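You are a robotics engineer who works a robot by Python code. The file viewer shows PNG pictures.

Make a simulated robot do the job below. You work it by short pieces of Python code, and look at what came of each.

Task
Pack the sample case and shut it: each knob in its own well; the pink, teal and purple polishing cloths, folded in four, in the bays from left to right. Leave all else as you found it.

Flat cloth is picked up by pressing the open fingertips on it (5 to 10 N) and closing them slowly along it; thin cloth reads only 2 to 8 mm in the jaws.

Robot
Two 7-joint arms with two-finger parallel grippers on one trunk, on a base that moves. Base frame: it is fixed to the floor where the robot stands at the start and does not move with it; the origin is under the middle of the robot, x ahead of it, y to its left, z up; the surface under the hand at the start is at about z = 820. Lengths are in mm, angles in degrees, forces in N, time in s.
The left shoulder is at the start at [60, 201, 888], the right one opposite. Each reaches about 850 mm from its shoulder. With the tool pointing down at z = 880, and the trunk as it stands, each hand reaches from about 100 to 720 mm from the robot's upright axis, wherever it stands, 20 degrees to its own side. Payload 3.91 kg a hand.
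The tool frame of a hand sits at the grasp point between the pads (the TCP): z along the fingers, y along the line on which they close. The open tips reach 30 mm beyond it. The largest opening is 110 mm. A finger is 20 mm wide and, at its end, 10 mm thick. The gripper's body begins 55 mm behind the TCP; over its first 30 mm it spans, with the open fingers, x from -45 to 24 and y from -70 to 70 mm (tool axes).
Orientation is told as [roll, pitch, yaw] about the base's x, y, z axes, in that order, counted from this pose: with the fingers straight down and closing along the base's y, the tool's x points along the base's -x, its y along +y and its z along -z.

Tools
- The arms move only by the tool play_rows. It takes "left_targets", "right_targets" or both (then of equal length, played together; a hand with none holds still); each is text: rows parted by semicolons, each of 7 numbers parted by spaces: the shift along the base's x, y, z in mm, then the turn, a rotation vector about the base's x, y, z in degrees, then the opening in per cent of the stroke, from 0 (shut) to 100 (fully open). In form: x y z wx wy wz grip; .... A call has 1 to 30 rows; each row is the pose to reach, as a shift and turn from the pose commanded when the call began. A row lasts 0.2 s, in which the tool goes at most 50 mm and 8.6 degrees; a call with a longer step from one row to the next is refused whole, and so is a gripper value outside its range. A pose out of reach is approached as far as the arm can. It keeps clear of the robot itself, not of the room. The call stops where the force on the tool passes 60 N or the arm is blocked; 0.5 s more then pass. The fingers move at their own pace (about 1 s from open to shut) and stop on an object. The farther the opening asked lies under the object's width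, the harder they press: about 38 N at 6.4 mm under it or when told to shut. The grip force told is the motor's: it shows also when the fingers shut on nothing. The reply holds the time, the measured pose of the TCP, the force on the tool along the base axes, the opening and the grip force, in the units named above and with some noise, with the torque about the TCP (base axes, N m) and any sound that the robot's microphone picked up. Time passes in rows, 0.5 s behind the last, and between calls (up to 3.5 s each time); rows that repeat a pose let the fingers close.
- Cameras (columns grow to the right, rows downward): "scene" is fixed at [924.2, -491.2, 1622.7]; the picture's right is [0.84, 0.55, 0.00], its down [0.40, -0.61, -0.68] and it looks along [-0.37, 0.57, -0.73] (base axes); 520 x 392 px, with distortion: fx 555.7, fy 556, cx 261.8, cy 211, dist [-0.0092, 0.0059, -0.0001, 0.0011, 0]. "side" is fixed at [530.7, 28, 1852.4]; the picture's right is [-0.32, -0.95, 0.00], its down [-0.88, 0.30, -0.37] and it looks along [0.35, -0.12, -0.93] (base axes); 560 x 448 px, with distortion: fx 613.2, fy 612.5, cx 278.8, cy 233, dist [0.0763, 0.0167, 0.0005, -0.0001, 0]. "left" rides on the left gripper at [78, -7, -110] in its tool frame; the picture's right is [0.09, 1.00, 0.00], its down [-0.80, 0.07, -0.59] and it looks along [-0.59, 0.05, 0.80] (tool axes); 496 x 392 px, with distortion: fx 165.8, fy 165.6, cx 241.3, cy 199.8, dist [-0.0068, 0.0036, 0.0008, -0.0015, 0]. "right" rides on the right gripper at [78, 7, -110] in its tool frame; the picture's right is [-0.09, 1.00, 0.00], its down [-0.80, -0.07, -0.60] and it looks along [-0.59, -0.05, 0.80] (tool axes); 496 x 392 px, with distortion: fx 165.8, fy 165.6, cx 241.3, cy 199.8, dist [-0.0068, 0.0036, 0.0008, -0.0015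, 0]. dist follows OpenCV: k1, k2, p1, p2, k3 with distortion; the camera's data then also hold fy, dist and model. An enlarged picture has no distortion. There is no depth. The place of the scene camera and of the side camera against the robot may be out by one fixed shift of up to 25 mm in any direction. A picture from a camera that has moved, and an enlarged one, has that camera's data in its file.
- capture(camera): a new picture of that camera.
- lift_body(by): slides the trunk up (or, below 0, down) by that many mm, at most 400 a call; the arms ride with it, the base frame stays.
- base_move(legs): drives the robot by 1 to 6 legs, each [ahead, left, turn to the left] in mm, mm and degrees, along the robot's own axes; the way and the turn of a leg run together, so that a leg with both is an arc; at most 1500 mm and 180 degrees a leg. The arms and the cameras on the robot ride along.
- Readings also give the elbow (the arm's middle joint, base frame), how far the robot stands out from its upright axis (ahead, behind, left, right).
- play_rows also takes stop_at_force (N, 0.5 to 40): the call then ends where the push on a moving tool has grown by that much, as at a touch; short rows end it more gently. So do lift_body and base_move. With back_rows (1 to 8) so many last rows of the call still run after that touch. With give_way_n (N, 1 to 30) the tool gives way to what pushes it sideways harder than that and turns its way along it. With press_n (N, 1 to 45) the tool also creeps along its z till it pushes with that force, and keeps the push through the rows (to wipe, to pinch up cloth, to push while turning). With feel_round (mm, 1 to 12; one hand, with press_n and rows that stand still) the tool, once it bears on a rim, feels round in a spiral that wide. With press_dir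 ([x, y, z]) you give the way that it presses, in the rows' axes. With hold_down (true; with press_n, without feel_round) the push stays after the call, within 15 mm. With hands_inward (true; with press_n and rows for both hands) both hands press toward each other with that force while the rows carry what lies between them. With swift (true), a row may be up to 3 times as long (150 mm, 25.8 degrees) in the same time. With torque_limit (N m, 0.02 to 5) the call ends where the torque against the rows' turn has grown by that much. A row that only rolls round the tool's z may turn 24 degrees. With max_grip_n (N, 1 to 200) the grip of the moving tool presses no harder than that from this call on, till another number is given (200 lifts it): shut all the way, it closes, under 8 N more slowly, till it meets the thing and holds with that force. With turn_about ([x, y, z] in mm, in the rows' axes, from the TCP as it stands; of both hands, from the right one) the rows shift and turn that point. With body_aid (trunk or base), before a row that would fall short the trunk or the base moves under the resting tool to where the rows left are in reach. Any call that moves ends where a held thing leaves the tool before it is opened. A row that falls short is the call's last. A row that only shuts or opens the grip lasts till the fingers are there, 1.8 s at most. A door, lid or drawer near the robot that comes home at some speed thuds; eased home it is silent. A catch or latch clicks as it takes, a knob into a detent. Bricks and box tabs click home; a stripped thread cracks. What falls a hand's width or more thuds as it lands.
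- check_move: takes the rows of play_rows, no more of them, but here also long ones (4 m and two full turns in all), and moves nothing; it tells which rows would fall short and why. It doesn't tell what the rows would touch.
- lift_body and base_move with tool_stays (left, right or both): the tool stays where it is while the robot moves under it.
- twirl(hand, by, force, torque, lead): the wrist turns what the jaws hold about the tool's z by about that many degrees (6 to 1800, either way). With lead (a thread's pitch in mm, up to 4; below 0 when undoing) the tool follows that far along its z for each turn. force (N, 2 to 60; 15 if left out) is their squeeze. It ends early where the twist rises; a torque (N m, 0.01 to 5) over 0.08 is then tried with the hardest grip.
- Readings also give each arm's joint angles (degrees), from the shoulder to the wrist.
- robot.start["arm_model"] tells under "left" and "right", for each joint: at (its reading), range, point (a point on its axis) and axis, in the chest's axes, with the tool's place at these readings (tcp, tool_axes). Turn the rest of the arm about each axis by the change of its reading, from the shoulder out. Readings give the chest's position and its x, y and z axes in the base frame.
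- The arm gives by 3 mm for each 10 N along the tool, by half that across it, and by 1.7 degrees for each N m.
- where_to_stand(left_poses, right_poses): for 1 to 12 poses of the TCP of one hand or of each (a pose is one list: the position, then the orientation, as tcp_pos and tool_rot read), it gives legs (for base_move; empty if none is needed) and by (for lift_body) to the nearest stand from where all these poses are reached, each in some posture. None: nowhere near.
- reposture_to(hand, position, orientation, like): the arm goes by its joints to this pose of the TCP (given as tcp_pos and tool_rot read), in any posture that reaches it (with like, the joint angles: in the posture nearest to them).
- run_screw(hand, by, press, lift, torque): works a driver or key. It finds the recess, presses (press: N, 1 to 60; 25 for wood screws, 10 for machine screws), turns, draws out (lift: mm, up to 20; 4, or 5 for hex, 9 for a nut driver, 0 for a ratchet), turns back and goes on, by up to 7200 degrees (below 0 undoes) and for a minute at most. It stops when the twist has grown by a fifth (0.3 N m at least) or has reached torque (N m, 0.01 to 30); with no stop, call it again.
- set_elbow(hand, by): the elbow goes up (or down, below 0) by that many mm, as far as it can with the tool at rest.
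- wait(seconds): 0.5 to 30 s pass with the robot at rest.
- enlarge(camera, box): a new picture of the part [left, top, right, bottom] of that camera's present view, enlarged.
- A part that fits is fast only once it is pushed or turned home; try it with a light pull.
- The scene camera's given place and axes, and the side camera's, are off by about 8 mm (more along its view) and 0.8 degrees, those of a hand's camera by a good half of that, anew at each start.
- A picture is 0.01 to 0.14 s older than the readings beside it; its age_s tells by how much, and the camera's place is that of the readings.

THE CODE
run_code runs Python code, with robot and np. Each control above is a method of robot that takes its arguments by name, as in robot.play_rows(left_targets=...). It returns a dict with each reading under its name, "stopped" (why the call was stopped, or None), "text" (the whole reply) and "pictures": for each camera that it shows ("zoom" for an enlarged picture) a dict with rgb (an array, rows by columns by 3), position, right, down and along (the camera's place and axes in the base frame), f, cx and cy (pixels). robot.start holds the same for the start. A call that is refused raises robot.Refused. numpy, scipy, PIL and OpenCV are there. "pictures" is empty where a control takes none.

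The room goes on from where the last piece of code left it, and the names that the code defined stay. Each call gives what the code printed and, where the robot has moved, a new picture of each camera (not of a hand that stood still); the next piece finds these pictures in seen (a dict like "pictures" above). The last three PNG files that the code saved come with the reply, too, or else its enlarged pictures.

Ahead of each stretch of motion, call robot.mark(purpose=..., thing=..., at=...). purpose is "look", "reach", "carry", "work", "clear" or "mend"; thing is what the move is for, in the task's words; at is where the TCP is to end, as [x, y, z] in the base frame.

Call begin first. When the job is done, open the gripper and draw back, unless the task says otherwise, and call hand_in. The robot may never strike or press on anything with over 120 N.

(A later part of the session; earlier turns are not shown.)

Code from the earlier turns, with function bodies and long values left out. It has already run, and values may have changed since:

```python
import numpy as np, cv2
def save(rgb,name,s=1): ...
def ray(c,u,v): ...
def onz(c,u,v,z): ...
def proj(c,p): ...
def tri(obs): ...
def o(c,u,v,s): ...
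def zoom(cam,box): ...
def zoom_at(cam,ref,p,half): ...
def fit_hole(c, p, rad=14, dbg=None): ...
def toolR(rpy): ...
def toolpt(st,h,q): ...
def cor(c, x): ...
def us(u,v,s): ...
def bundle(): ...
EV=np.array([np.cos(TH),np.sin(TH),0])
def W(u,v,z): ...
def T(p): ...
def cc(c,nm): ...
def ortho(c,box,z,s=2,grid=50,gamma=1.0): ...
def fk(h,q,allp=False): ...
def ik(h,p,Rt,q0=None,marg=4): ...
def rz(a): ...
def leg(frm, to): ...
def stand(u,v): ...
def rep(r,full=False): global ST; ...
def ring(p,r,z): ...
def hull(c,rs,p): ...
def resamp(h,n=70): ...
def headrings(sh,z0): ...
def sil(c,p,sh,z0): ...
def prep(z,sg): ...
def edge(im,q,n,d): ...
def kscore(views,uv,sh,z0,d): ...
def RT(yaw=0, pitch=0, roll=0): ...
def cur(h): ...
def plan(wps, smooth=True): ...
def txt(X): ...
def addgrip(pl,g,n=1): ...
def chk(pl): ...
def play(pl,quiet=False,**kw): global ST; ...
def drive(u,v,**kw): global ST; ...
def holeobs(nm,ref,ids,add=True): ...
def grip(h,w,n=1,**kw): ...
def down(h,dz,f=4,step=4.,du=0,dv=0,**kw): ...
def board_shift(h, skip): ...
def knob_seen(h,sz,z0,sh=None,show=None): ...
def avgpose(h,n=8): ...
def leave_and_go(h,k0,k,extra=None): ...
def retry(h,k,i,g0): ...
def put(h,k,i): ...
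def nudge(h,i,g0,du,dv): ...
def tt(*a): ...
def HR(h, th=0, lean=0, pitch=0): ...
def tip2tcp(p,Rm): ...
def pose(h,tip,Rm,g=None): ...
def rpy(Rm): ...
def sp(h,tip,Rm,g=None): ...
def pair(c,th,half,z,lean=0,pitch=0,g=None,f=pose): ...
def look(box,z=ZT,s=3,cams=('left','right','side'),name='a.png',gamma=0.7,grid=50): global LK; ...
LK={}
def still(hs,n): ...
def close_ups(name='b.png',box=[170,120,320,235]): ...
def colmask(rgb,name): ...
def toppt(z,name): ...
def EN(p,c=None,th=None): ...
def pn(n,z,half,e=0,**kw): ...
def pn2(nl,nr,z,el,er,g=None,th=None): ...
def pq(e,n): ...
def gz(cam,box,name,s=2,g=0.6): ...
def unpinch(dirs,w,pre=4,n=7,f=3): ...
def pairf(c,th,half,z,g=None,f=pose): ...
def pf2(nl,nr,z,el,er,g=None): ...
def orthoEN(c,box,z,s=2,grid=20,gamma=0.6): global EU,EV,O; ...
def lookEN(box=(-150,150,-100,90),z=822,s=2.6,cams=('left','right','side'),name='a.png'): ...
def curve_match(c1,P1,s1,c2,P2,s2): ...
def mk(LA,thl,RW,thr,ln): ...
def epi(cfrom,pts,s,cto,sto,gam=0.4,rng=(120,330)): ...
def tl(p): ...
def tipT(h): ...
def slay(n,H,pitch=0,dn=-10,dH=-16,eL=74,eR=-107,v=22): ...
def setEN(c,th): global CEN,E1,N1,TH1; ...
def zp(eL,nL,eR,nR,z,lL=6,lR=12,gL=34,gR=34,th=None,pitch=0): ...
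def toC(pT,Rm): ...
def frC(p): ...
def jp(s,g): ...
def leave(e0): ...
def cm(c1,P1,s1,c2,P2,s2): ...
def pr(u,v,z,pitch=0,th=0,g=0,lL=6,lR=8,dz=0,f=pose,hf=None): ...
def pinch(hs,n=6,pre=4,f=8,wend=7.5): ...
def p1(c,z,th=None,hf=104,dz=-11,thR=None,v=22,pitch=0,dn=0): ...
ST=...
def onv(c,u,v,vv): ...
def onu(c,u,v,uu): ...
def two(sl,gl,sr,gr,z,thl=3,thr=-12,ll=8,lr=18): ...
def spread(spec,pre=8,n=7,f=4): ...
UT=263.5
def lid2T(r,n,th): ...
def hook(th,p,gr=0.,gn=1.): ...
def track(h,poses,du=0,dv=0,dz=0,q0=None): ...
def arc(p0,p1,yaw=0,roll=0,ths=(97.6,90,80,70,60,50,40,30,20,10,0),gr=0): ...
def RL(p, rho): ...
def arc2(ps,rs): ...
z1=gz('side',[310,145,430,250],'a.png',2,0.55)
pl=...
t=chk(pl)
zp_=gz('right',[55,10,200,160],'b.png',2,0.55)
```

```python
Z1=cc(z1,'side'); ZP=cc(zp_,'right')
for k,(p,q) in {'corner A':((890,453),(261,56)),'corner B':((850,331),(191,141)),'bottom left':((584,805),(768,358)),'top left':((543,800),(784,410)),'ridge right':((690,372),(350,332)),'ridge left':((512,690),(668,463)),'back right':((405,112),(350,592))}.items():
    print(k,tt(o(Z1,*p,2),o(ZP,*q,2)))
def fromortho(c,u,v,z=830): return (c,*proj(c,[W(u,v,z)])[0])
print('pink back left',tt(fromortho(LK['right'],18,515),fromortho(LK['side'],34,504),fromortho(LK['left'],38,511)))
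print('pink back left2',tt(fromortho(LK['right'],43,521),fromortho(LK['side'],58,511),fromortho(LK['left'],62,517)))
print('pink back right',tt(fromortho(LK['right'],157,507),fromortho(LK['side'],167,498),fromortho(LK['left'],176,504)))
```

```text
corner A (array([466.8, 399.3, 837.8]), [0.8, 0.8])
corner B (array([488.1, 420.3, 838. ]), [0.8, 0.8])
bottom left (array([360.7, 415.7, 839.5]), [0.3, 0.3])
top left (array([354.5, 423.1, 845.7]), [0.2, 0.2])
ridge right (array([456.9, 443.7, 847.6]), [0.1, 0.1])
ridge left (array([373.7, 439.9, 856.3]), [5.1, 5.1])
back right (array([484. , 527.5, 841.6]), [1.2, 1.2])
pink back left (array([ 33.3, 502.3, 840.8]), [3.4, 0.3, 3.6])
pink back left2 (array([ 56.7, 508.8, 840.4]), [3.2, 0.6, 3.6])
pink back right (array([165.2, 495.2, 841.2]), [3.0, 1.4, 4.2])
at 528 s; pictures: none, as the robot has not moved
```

```python
def PP(th): return float(np.interp(th,[0,30,55,75,97.6],[40,40,44,53,60]))
def hk(th,gr=0,gn=2,g=0): return dict(right=pose('right',(UT,*hook(th,PP(th),gr,gn)),RT(0,PP(th),0),g))
app=[dict(right=pose('right',(UT,505,1085),RT(6,46,0),0),v=40),dict(right=pose('right',(UT,560,1121),RT(0,56,0),0),v=30),dict(**hk(97.6,9,4),v=15)]
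print(hook(97.6,60,9,4),hook(97.6,60,0,4))
print(chk(plan(app)))
full=app+[dict(**hk(97.6,-2,3),v=20)]+[dict(**hk(th),v=25) for th in (90,80,70,60,50,40,30,20,10,0,-1.5)]
print(chk(plan(full)))
```

```text
[ 604.50753624 1115.71609578] [ 599.64028265 1107.28576527]
every row is in reach
every row is in reach
at 528 s; pictures: scene, side
```

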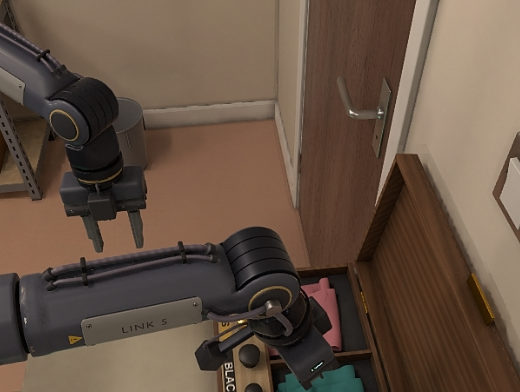

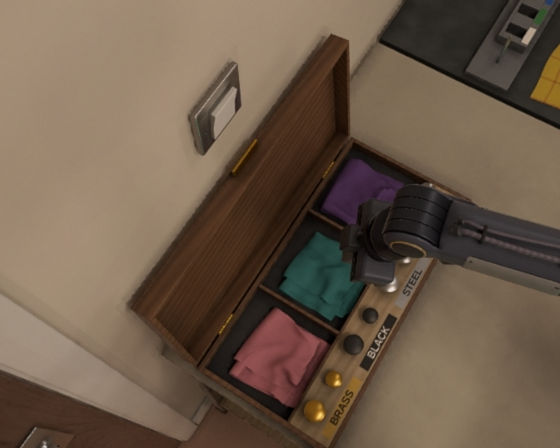

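```python
robot.mark(purpose='reach',thing='lid of the sample case',at=[float(x) for x in W(*tip2tcp((UT,599,1108),RT(0,60,0)))])
app=[dict(right=pose('right',(UT,505,1085),RT(6,46,0),0),v=40),dict(right=pose('right',(UT,560,1121),RT(0,56,0),0),v=30),dict(right=pose('right',(UT,598,1118),RT(0,60,0),0),v=15)]
play(plan(app))
print(tipT('right'),ST['right_joint angles'],ST['chest position'])
s1=gz('scene',[425,250,520,345],'a.png',2,0.7)
s2=gz('side',[205,120,295,205],'b.png',2,0.7)
s3=gz('right',[180,120,300,215],'c.png',2,0.7)
```

```text
t=531.8 stop=None
 left T=[ 15.1 168.6 993.2] rot=[0.5, -7.8, -49.9] F=[0.2, -0.3, 0.0] w=50.1 g=0.3
 right T=[ 265.1  573.6 1134.1] rot=[-1.0, -60.0, 41.0] F=[0.9, 0.3, -0.5] w=0.2 g=30.1
  >> right joints allow a turn about the tool's z of: [170.0, -180.0]
[ 265.11750967  599.589123   1119.10228457] [-14.7, 61.2, -14.2, 20.6, -15.6, 41.8, 8.5] [162.2, -490.7, 997.0]
at 532 s; pictures: scene, right, side, a.png, b.png, c.png
```

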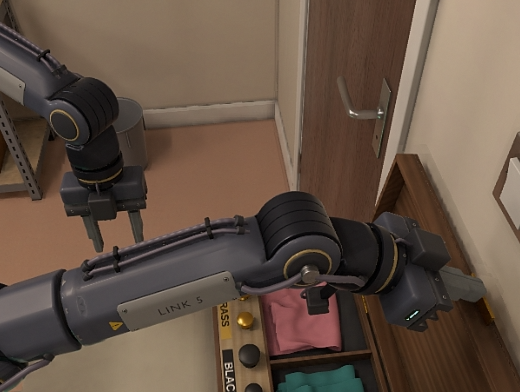

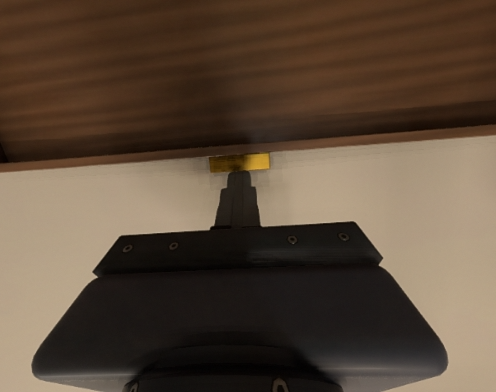

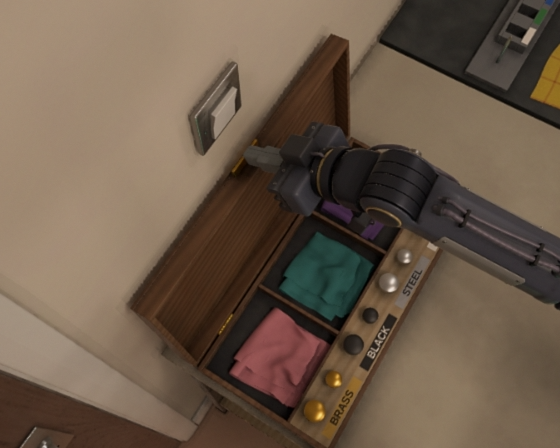

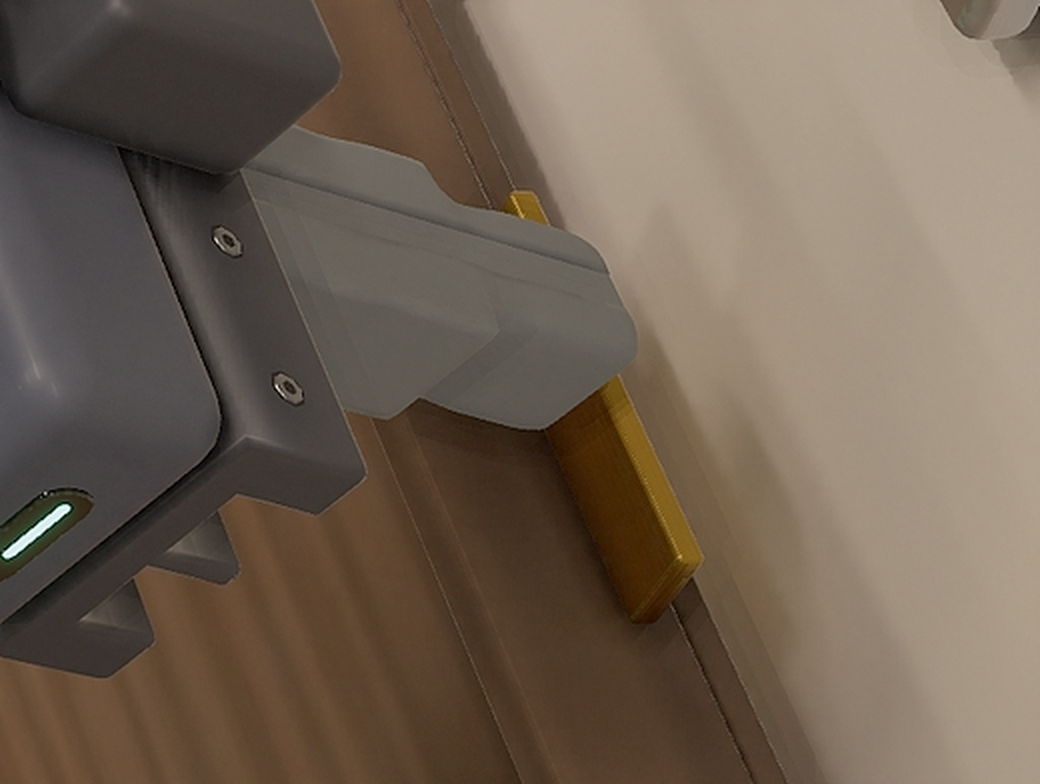

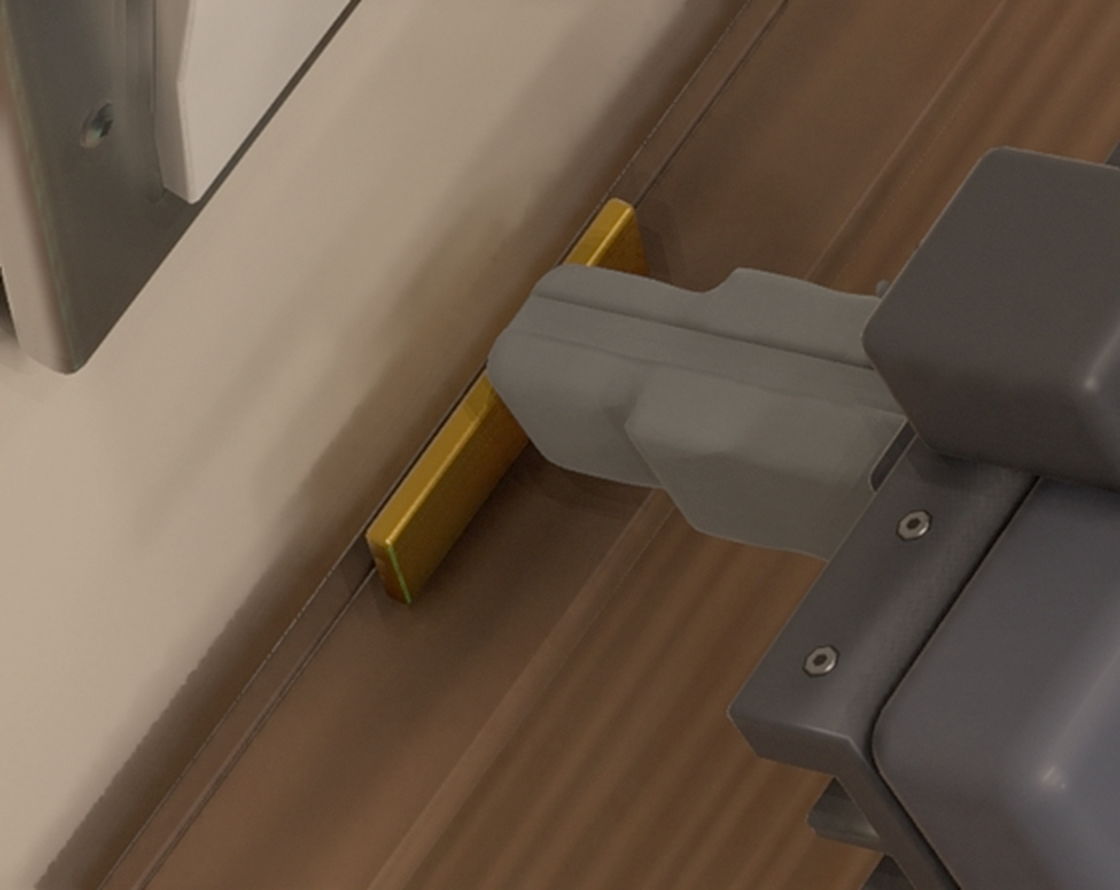

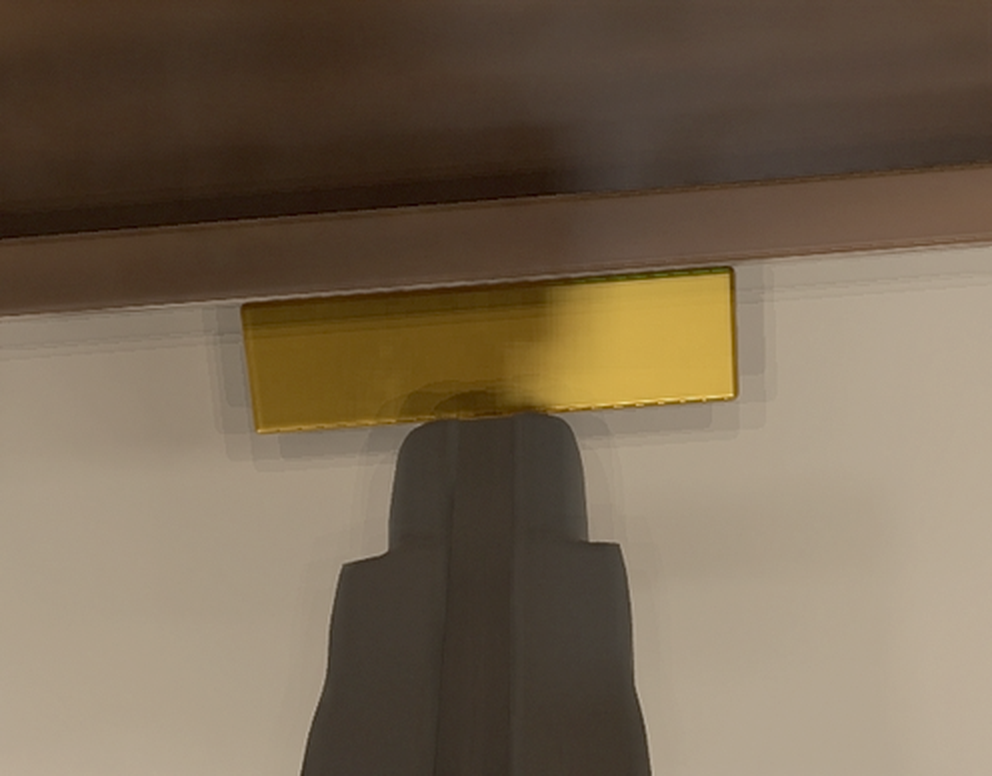

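```python
S1=cc(s1,'scene'); S2=cc(s2,'side'); S3=cc(s3,'right')
p_,Rm=cur('right'); print('upper corner by readings',T(p_+Rm[:,2]*30-Rm[:,0]*10).round(1),'lower',T(p_+Rm[:,2]*30+Rm[:,0]*10).round(1))
print('seam end',tt(o(S1,610,273,2),o(S2,535,294,2)))
print('tab top R',tt(o(S1,680,560,2),o(S2,633,209,2)),tt(o(S1,680,560,2),o(S2,633,209,2),o(S3,256,434,2)))
print('tab top by hand cam',onv(*o(S3,256,434,2),606.5).round(1),onv(*o(S3,739,398,2),606.5).round(1),'base',onv(*o(S3,241,305,2),604.7).round(1),onv(*o(S3,734,267,2),604.7).round(1))
print('tip by hand cam',onv(*o(S3,490,416,2),595).round(1))
```

```text
upper corner by readings [ 265.   604.6 1127.8] lower [ 265.2  594.6 1110.4]
seam end (array([ 263.9,  601.8, 1137.1]), [0.4, 0.4])
tab top R (array([ 292.8,  606.8, 1112.6]), [0.9, 0.9]) (array([ 293.3,  606.8, 1112.3]), [1.1, 0.9, 0.8])
tab top by hand cam [ 294.1  606.5 1112.1] [ 236.2  606.5 1111.8] base [ 294.2  604.7 1097.1] [ 236.3  604.7 1096.9]
tip by hand cam [ 265.2  595.  1112.7]
at 532 s; pictures: none, as the robot has not moved
```

```python
robot.mark(purpose='work',thing='lid of the sample case',at=[float(x) for x in W(*tip2tcp((UT,*hook(0,40)),RT(0,40,0)))])
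down('right',18,f=3,step=3)
print(tipT('right'))
s3=gz('right',[180,120,300,215],'c.png',2,0.7)
s1=gz('scene',[425,250,520,345],'a.png',2,0.7)
```

```text
t=533.8 stop=stopped in row 6 (right hand): the force on the tool changed by as much as was asked; the commanded pose now lies on the row's line, as far along as the tool got
 left T=[ 15.1 168.7 993.1] rot=[0.5, -7.8, -49.9] F=[-0.4, -0.3, -0.2] w=50.1 g=0.1
 right T=[ 264.6  573.1 1119.8] rot=[-1.0, -60.3, 41.1] F=[0.0, -1.4, 0.7] w=0.2 g=29.3
  >> right joints allow a turn about the tool's z of: [170.0, -190.0] | stopped in row 6 (right hand): the force on the tool changed by as much as was asked; the commanded pose now lies on the row's line, as far along as the tool got
[ 264.62127036  599.13052512 1104.93850377]
at 534 s; pictures: scene, right, side, c.png, a.png
```

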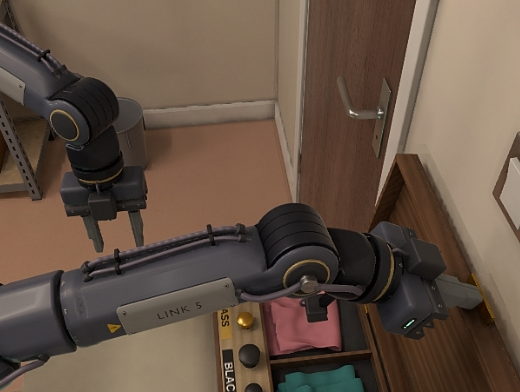

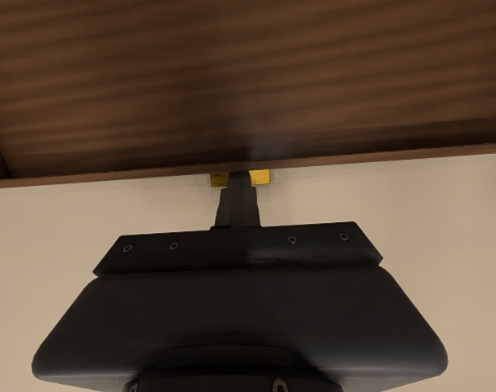

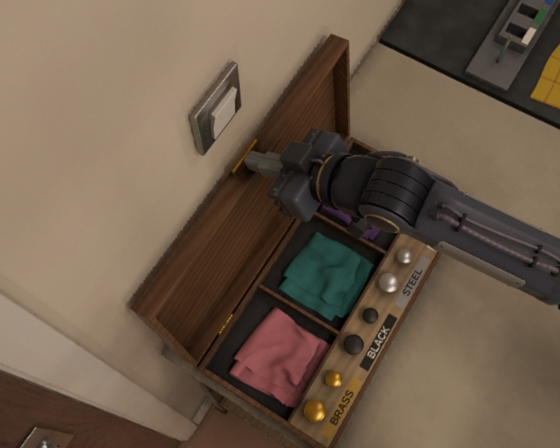

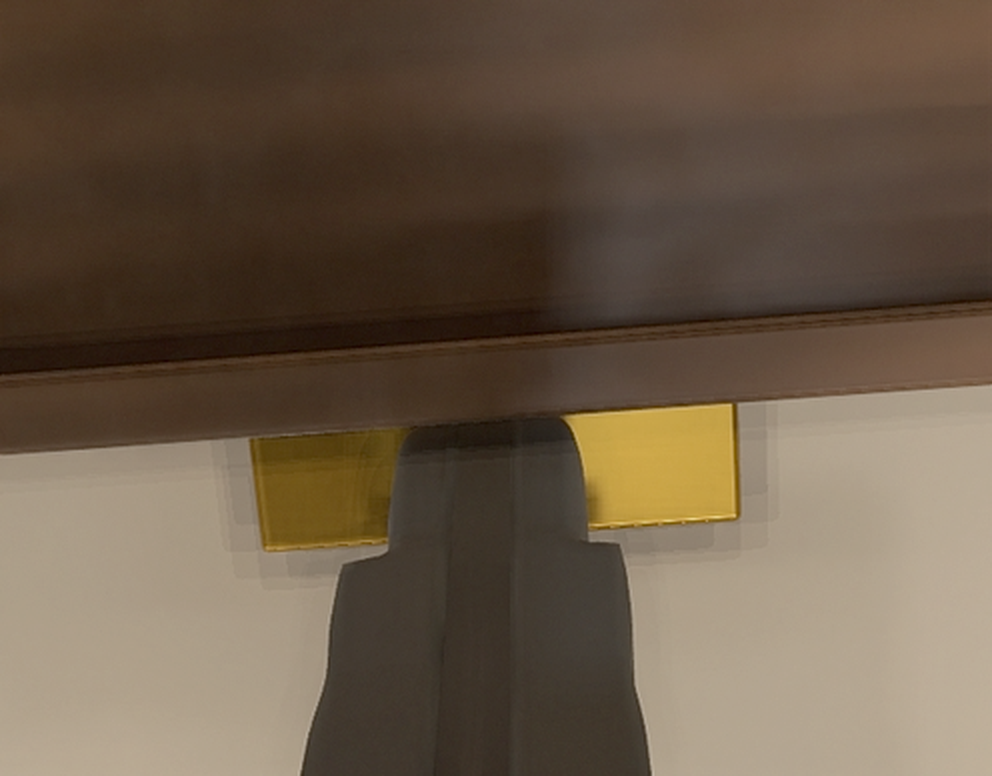

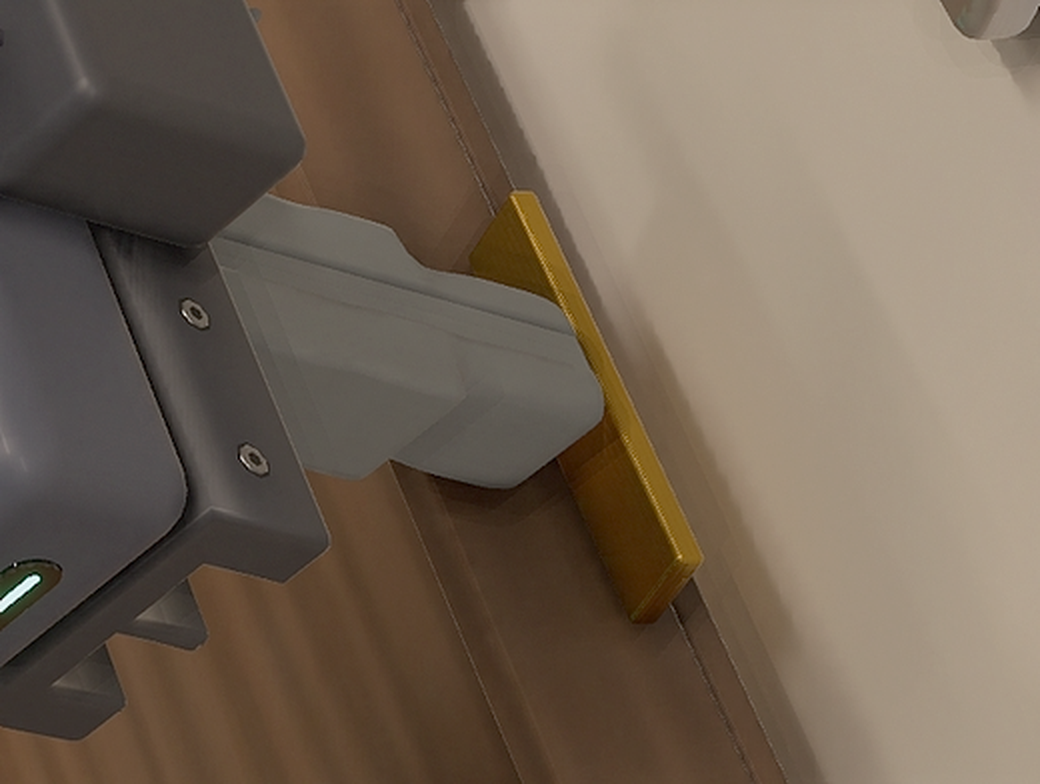

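```python
pl=plan([dict(right=(None,None,0),n=3)]+[dict(**hk(th,gr,gn),v=12) for th,gr,gn in ((94,-2.3,3.5),(88,-2,3),(80,-2,2.5),(72,-1.5,2),(66,-1.5,2))])
a=np.radians(84); pd=EV*np.cos(a)+np.array([0,0,-np.sin(a)])
print(len(pl['right']),pd)
play(pl,press_n=6,press_dir=[float(x) for x in pd])
print(tipT('right'),hook(66,PP(66),-1.5,2),ST['right_joint angles'])
s3=gz('right',[150,100,330,240],'c.png',2,0.7)
s1=gz('scene',[370,240,490,345],'a.png',2,0.7)
```

```text
17 [ 0.08015548  0.06709172 -0.9945219 ]
t=537.5 stop=None
 left T=[ 15.1 168.6 993.2] rot=[0.5, -7.8, -49.9] F=[-0.5, 0.5, -0.3] w=50.1 g=0.1
 right T=[ 262.8  436.9 1073.2] rot=[0.4, -48.9, 39.5] F=[0.0, -0.3, 0.5] w=0.2 g=29.5
  >> right joints allow a turn about the tool's z of: [200.0, -210.0]
[ 262.75786734  459.50120829 1053.47922322] [ 455.23162959 1086.54591733] [-28.3, 36.6, -24.1, 73.0, -21.7, 28.0, 20.7]
at 538 s; pictures: scene, right, side, c.png, a.png
```

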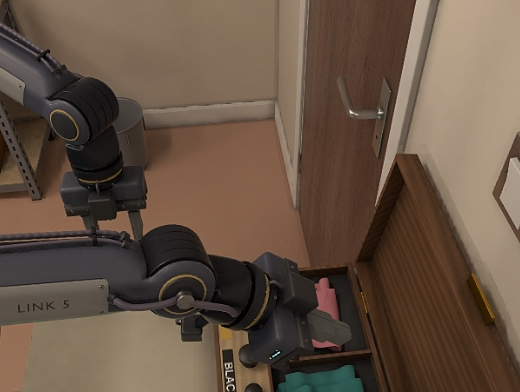

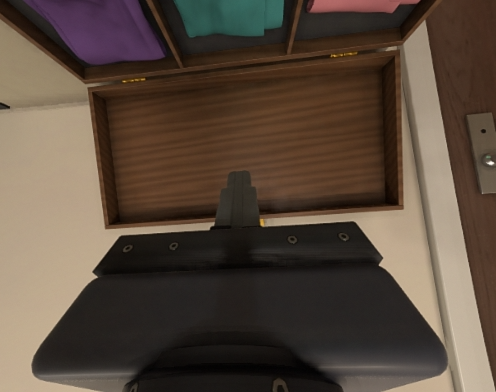

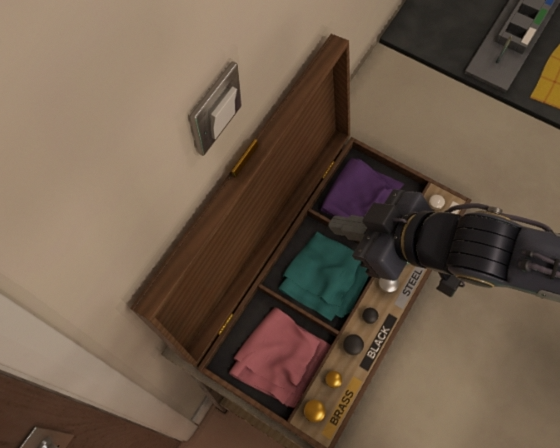

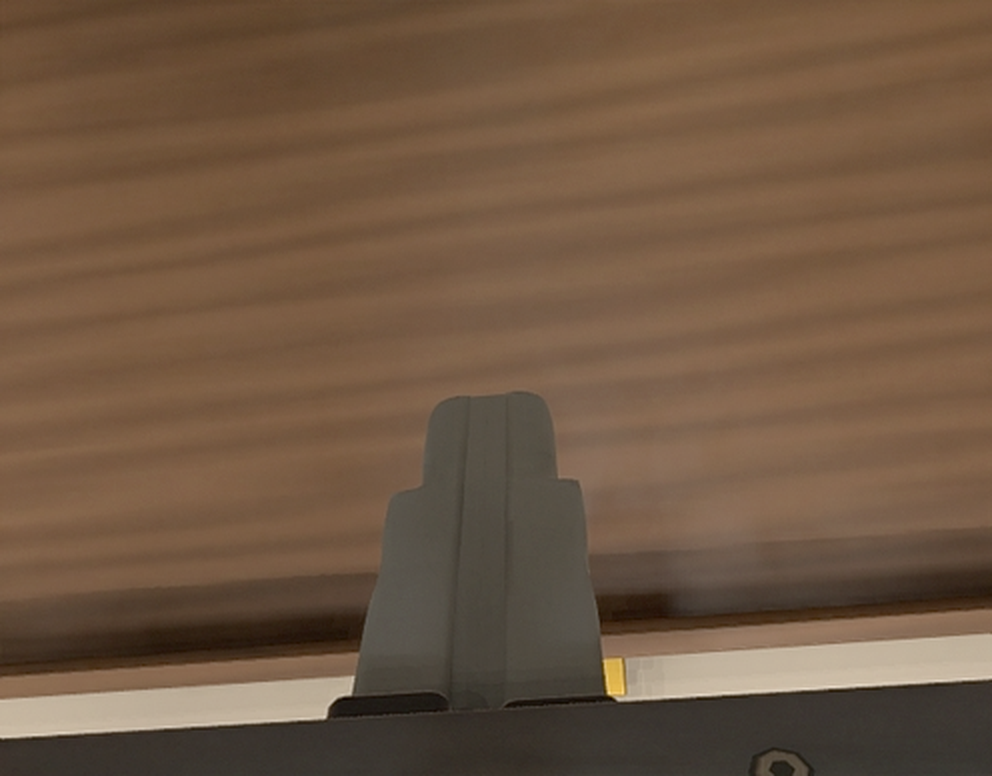

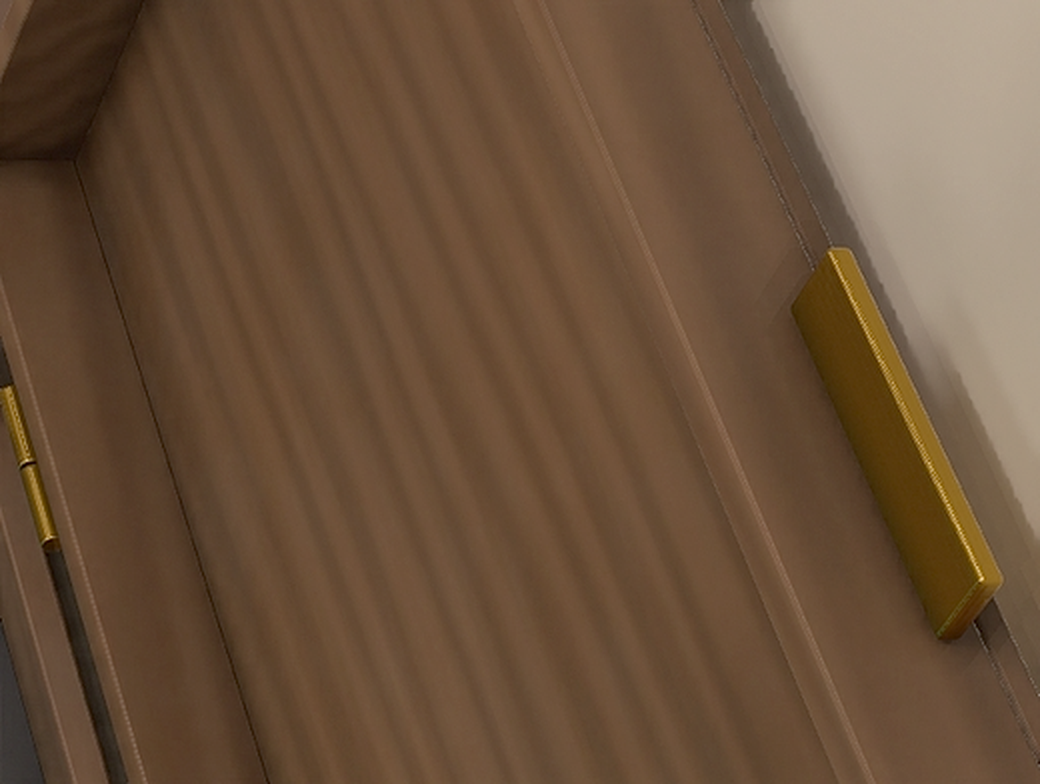

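```python
s1=gz('scene',[445,260,520,335],'a.png',2,0.7); s2=zoom('side',[210,125,285,190])
S1=cc(s1,'scene'); S2=cc(s2,'side')
s4=gz('scene',[470,120,520,240],'b.png',2,0.7)
s3=gz('side',[170,50,290,160],'c.png',2,0.7)
print(s4['rgb'].shape)
```

```text
(392, 520, 3)
at 538 s; pictures: a.png, b.png, c.png
```

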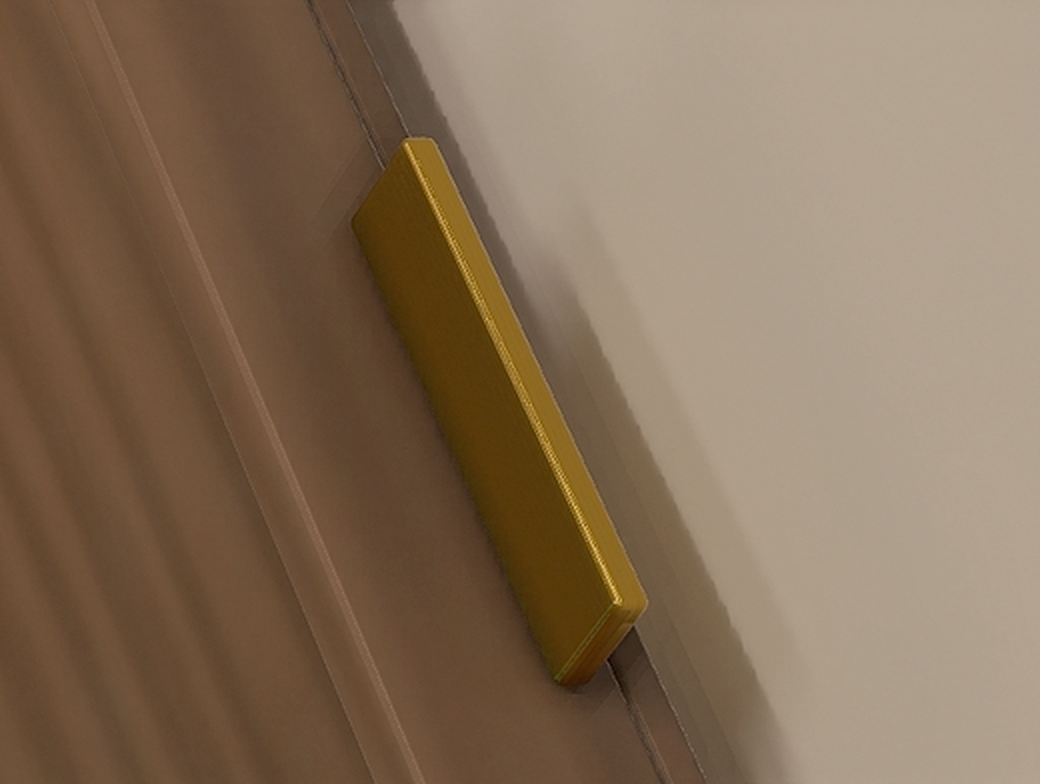

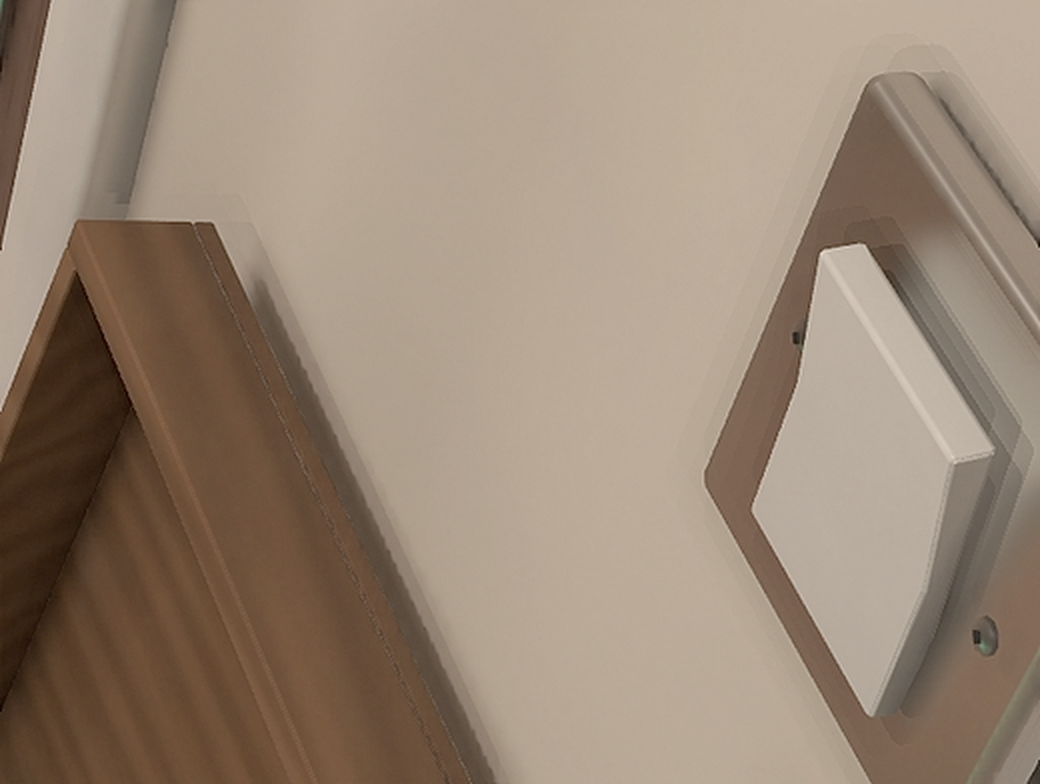

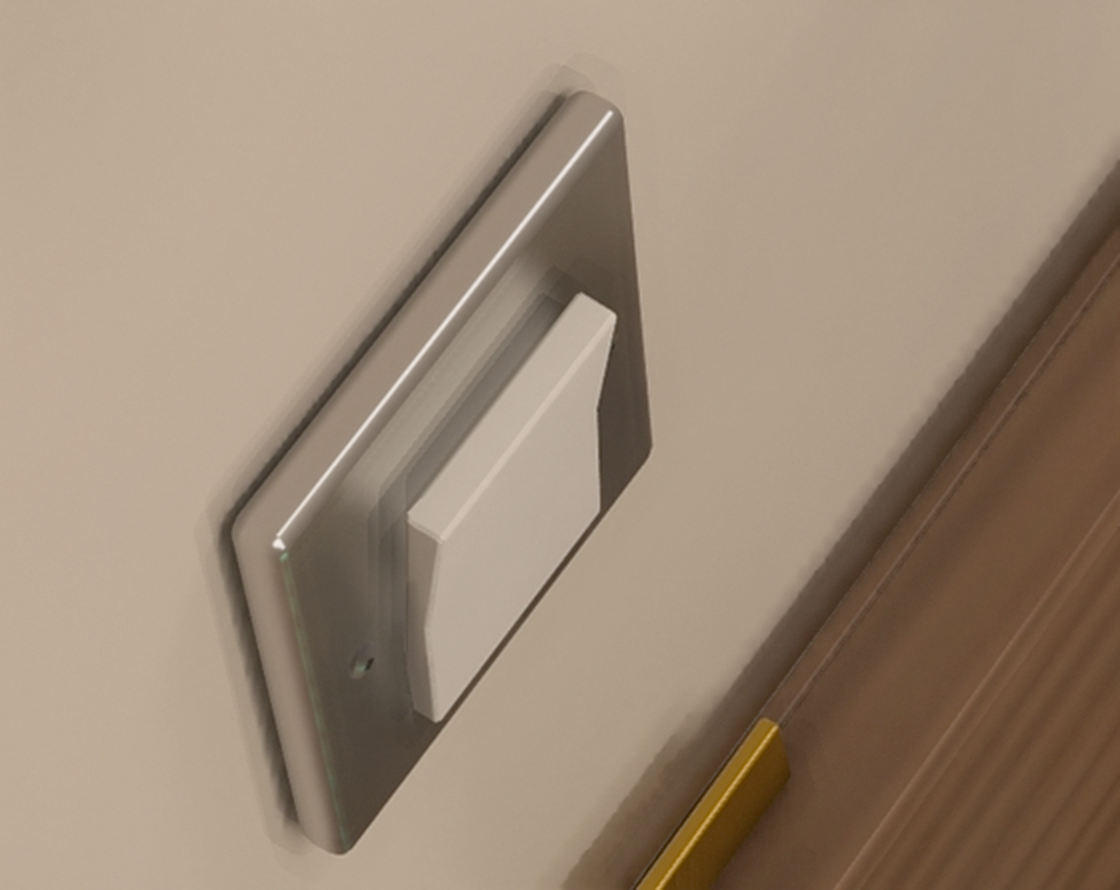

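```python
S4=cc(s4,'scene'); S3=cc(s3,'side')
print('plate back top left',tt(o(S4,918,72,2),o(S3,235,518,2)))
print('rocker TL',tt(o(S4,820,252,2),o(S3,440,543,2)),'TR',tt(o(S4,950,462,2),o(S3,617,315,2)))
```

```text
plate back top left (array([ 196.8,  623.4, 1289.6]), [0.2, 0.2])
rocker TL (array([ 215.9,  605.7, 1273.2]), [0.4, 0.4]) TR (array([ 259.2,  605.6, 1273.4]), [0.5, 0.5])
at 538 s; pictures: none, as the robot has not moved
```

```python
UT=264.0
robot.mark(purpose='mend',thing='lid of the sample case',at=[float(x) for x in W(*tip2tcp((UT,614,1107),RT(0,60,0)))])
app=[dict(right=pose('right',(UT,550,1116),RT(0,57,0),70),v=28),dict(right=pose('right',(UT,588,1119),RT(0,60,0),80),v=18),dict(right=pose('right',(UT,613,1107),RT(0,60,0),80),v=10)]
pl=plan(app); t=chk(pl); print(t)
if t.startswith('every'):
    play(pl)
    print(tipT('right'),ST['right_joint angles'])
    s1=gz('scene',[425,250,520,345],'a.png',2,0.7)
    s2=gz('side',[205,115,300,210],'b.png',2,0.7)
    s3=gz('right',[170,115,310,225],'c.png',2,0.7)
```

```text
every row is in reach
t=540.6 stop=None
 left T=[ 15.1 168.6 993.2] rot=[0.5, -7.8, -49.9] F=[0.3, 0.5, -0.2] w=50.1 g=0.1
 right T=[ 264.9  587.4 1122.6] rot=[0.1, -59.8, 39.6] F=[-0.3, -0.5, 0.0] w=79.7 g=0.0
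  >> right joints allow a turn about the tool's z of: [160.0, -180.0]
[ 264.94988407  613.28683106 1107.50942459] [-12.7, 67.4, -13.4, 9.9, -14.4, 46.1, 7.4]
at 541 s; pictures: scene, right, side, a.png, b.png, c.png
```

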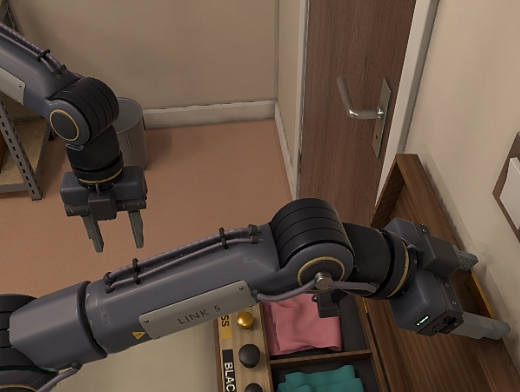

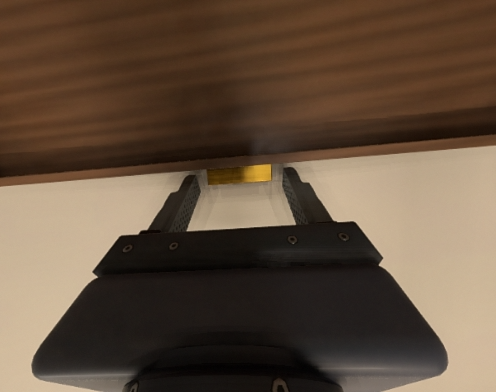

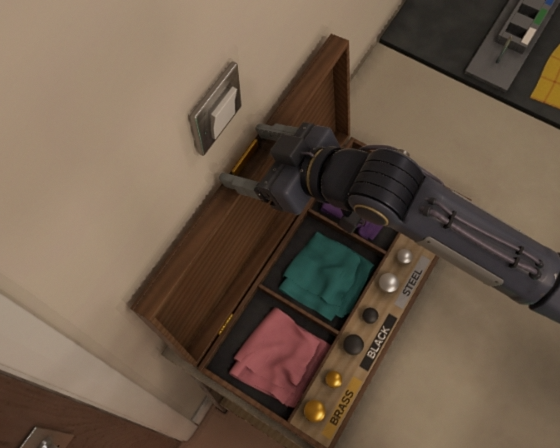

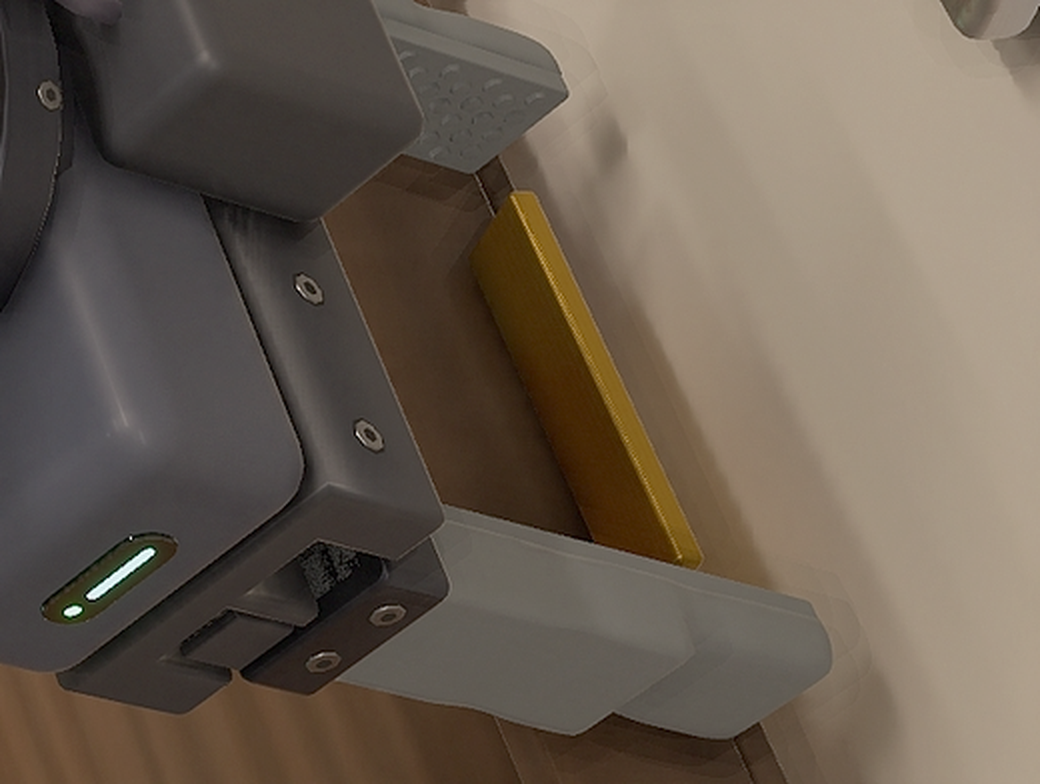

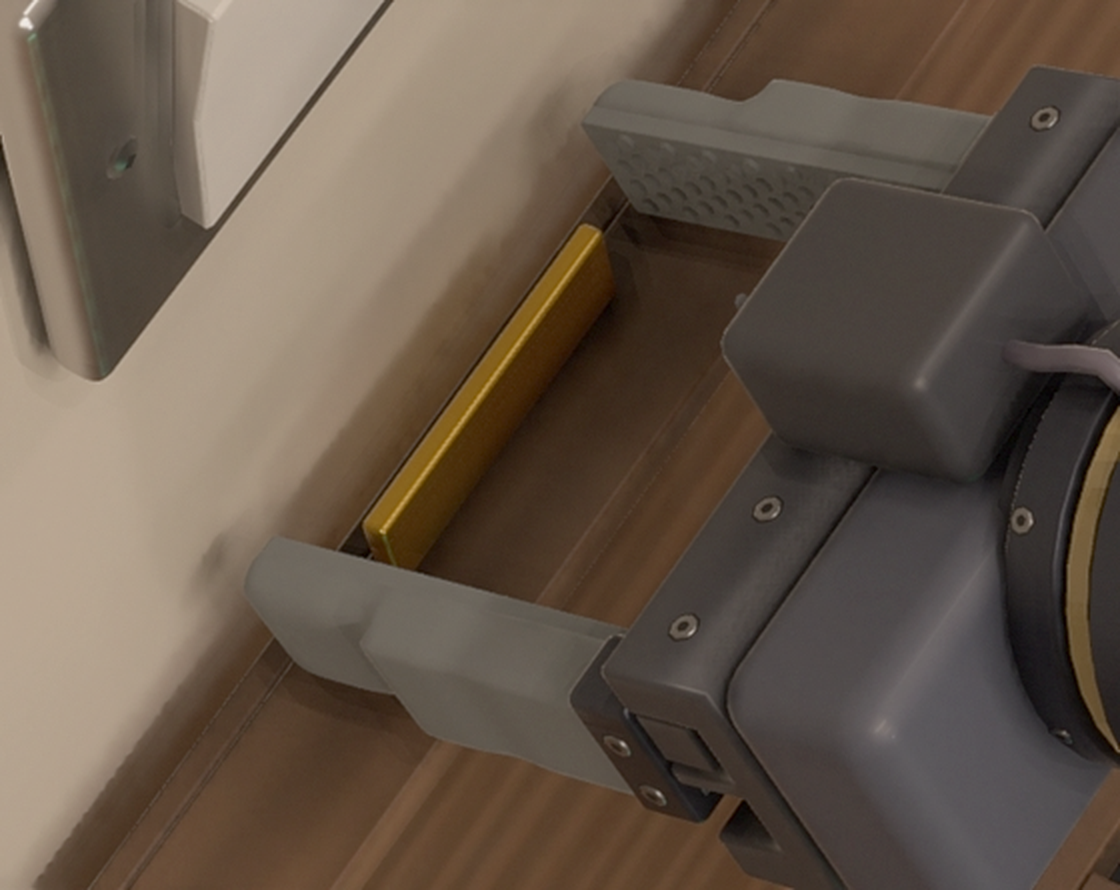

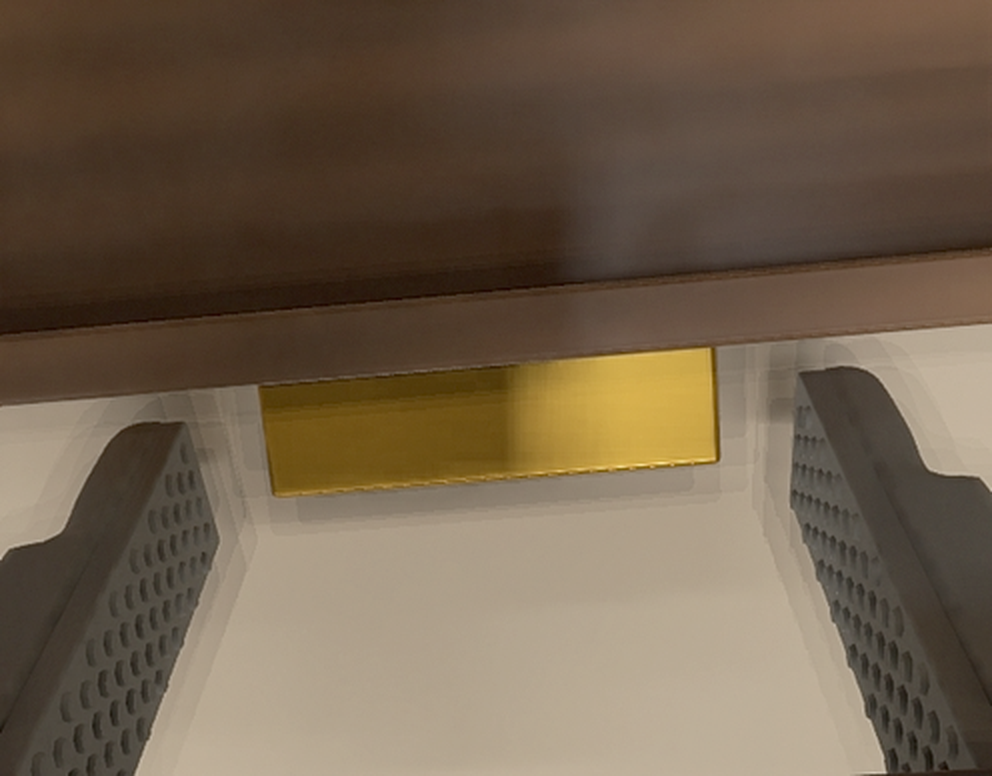

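```python
robot.mark(purpose='work',thing='lid of the sample case',at=[float(x) for x in W(UT,265,882)])
g=50/1.1
play({'right':np.array([[0,0,-1.2,0,0,0,64/1.1],[0,0,-1.2,0,0,0,g],[0,0,-1.2,0,0,0,g]])})
print(tipT('right'),ST['right_ft_torque'])
s1=gz('scene',[425,250,520,345],'a.png',2,0.7)
s3=gz('right',[170,115,310,225],'c.png',2,0.7)
```

```text
t=541.5 stop=None
 left T=[ 15.  168.6 993.2] rot=[0.5, -7.8, -49.9] F=[-0.5, -0.4, 0.9] w=50.1 g=0.0
 right T=[ 263.3  587.2 1122.1] rot=[0.0, -59.8, 39.6] F=[1.4, 1.0, 2.0] w=59.7 g=38.2
  >> right joints allow a turn about the tool's z of: [160.0, -180.0]
[ 263.45269482  613.14909323 1107.0094016 ] [0.07, 0.0, -0.09]
at 542 s; pictures: scene, right, side, a.png, c.png
```

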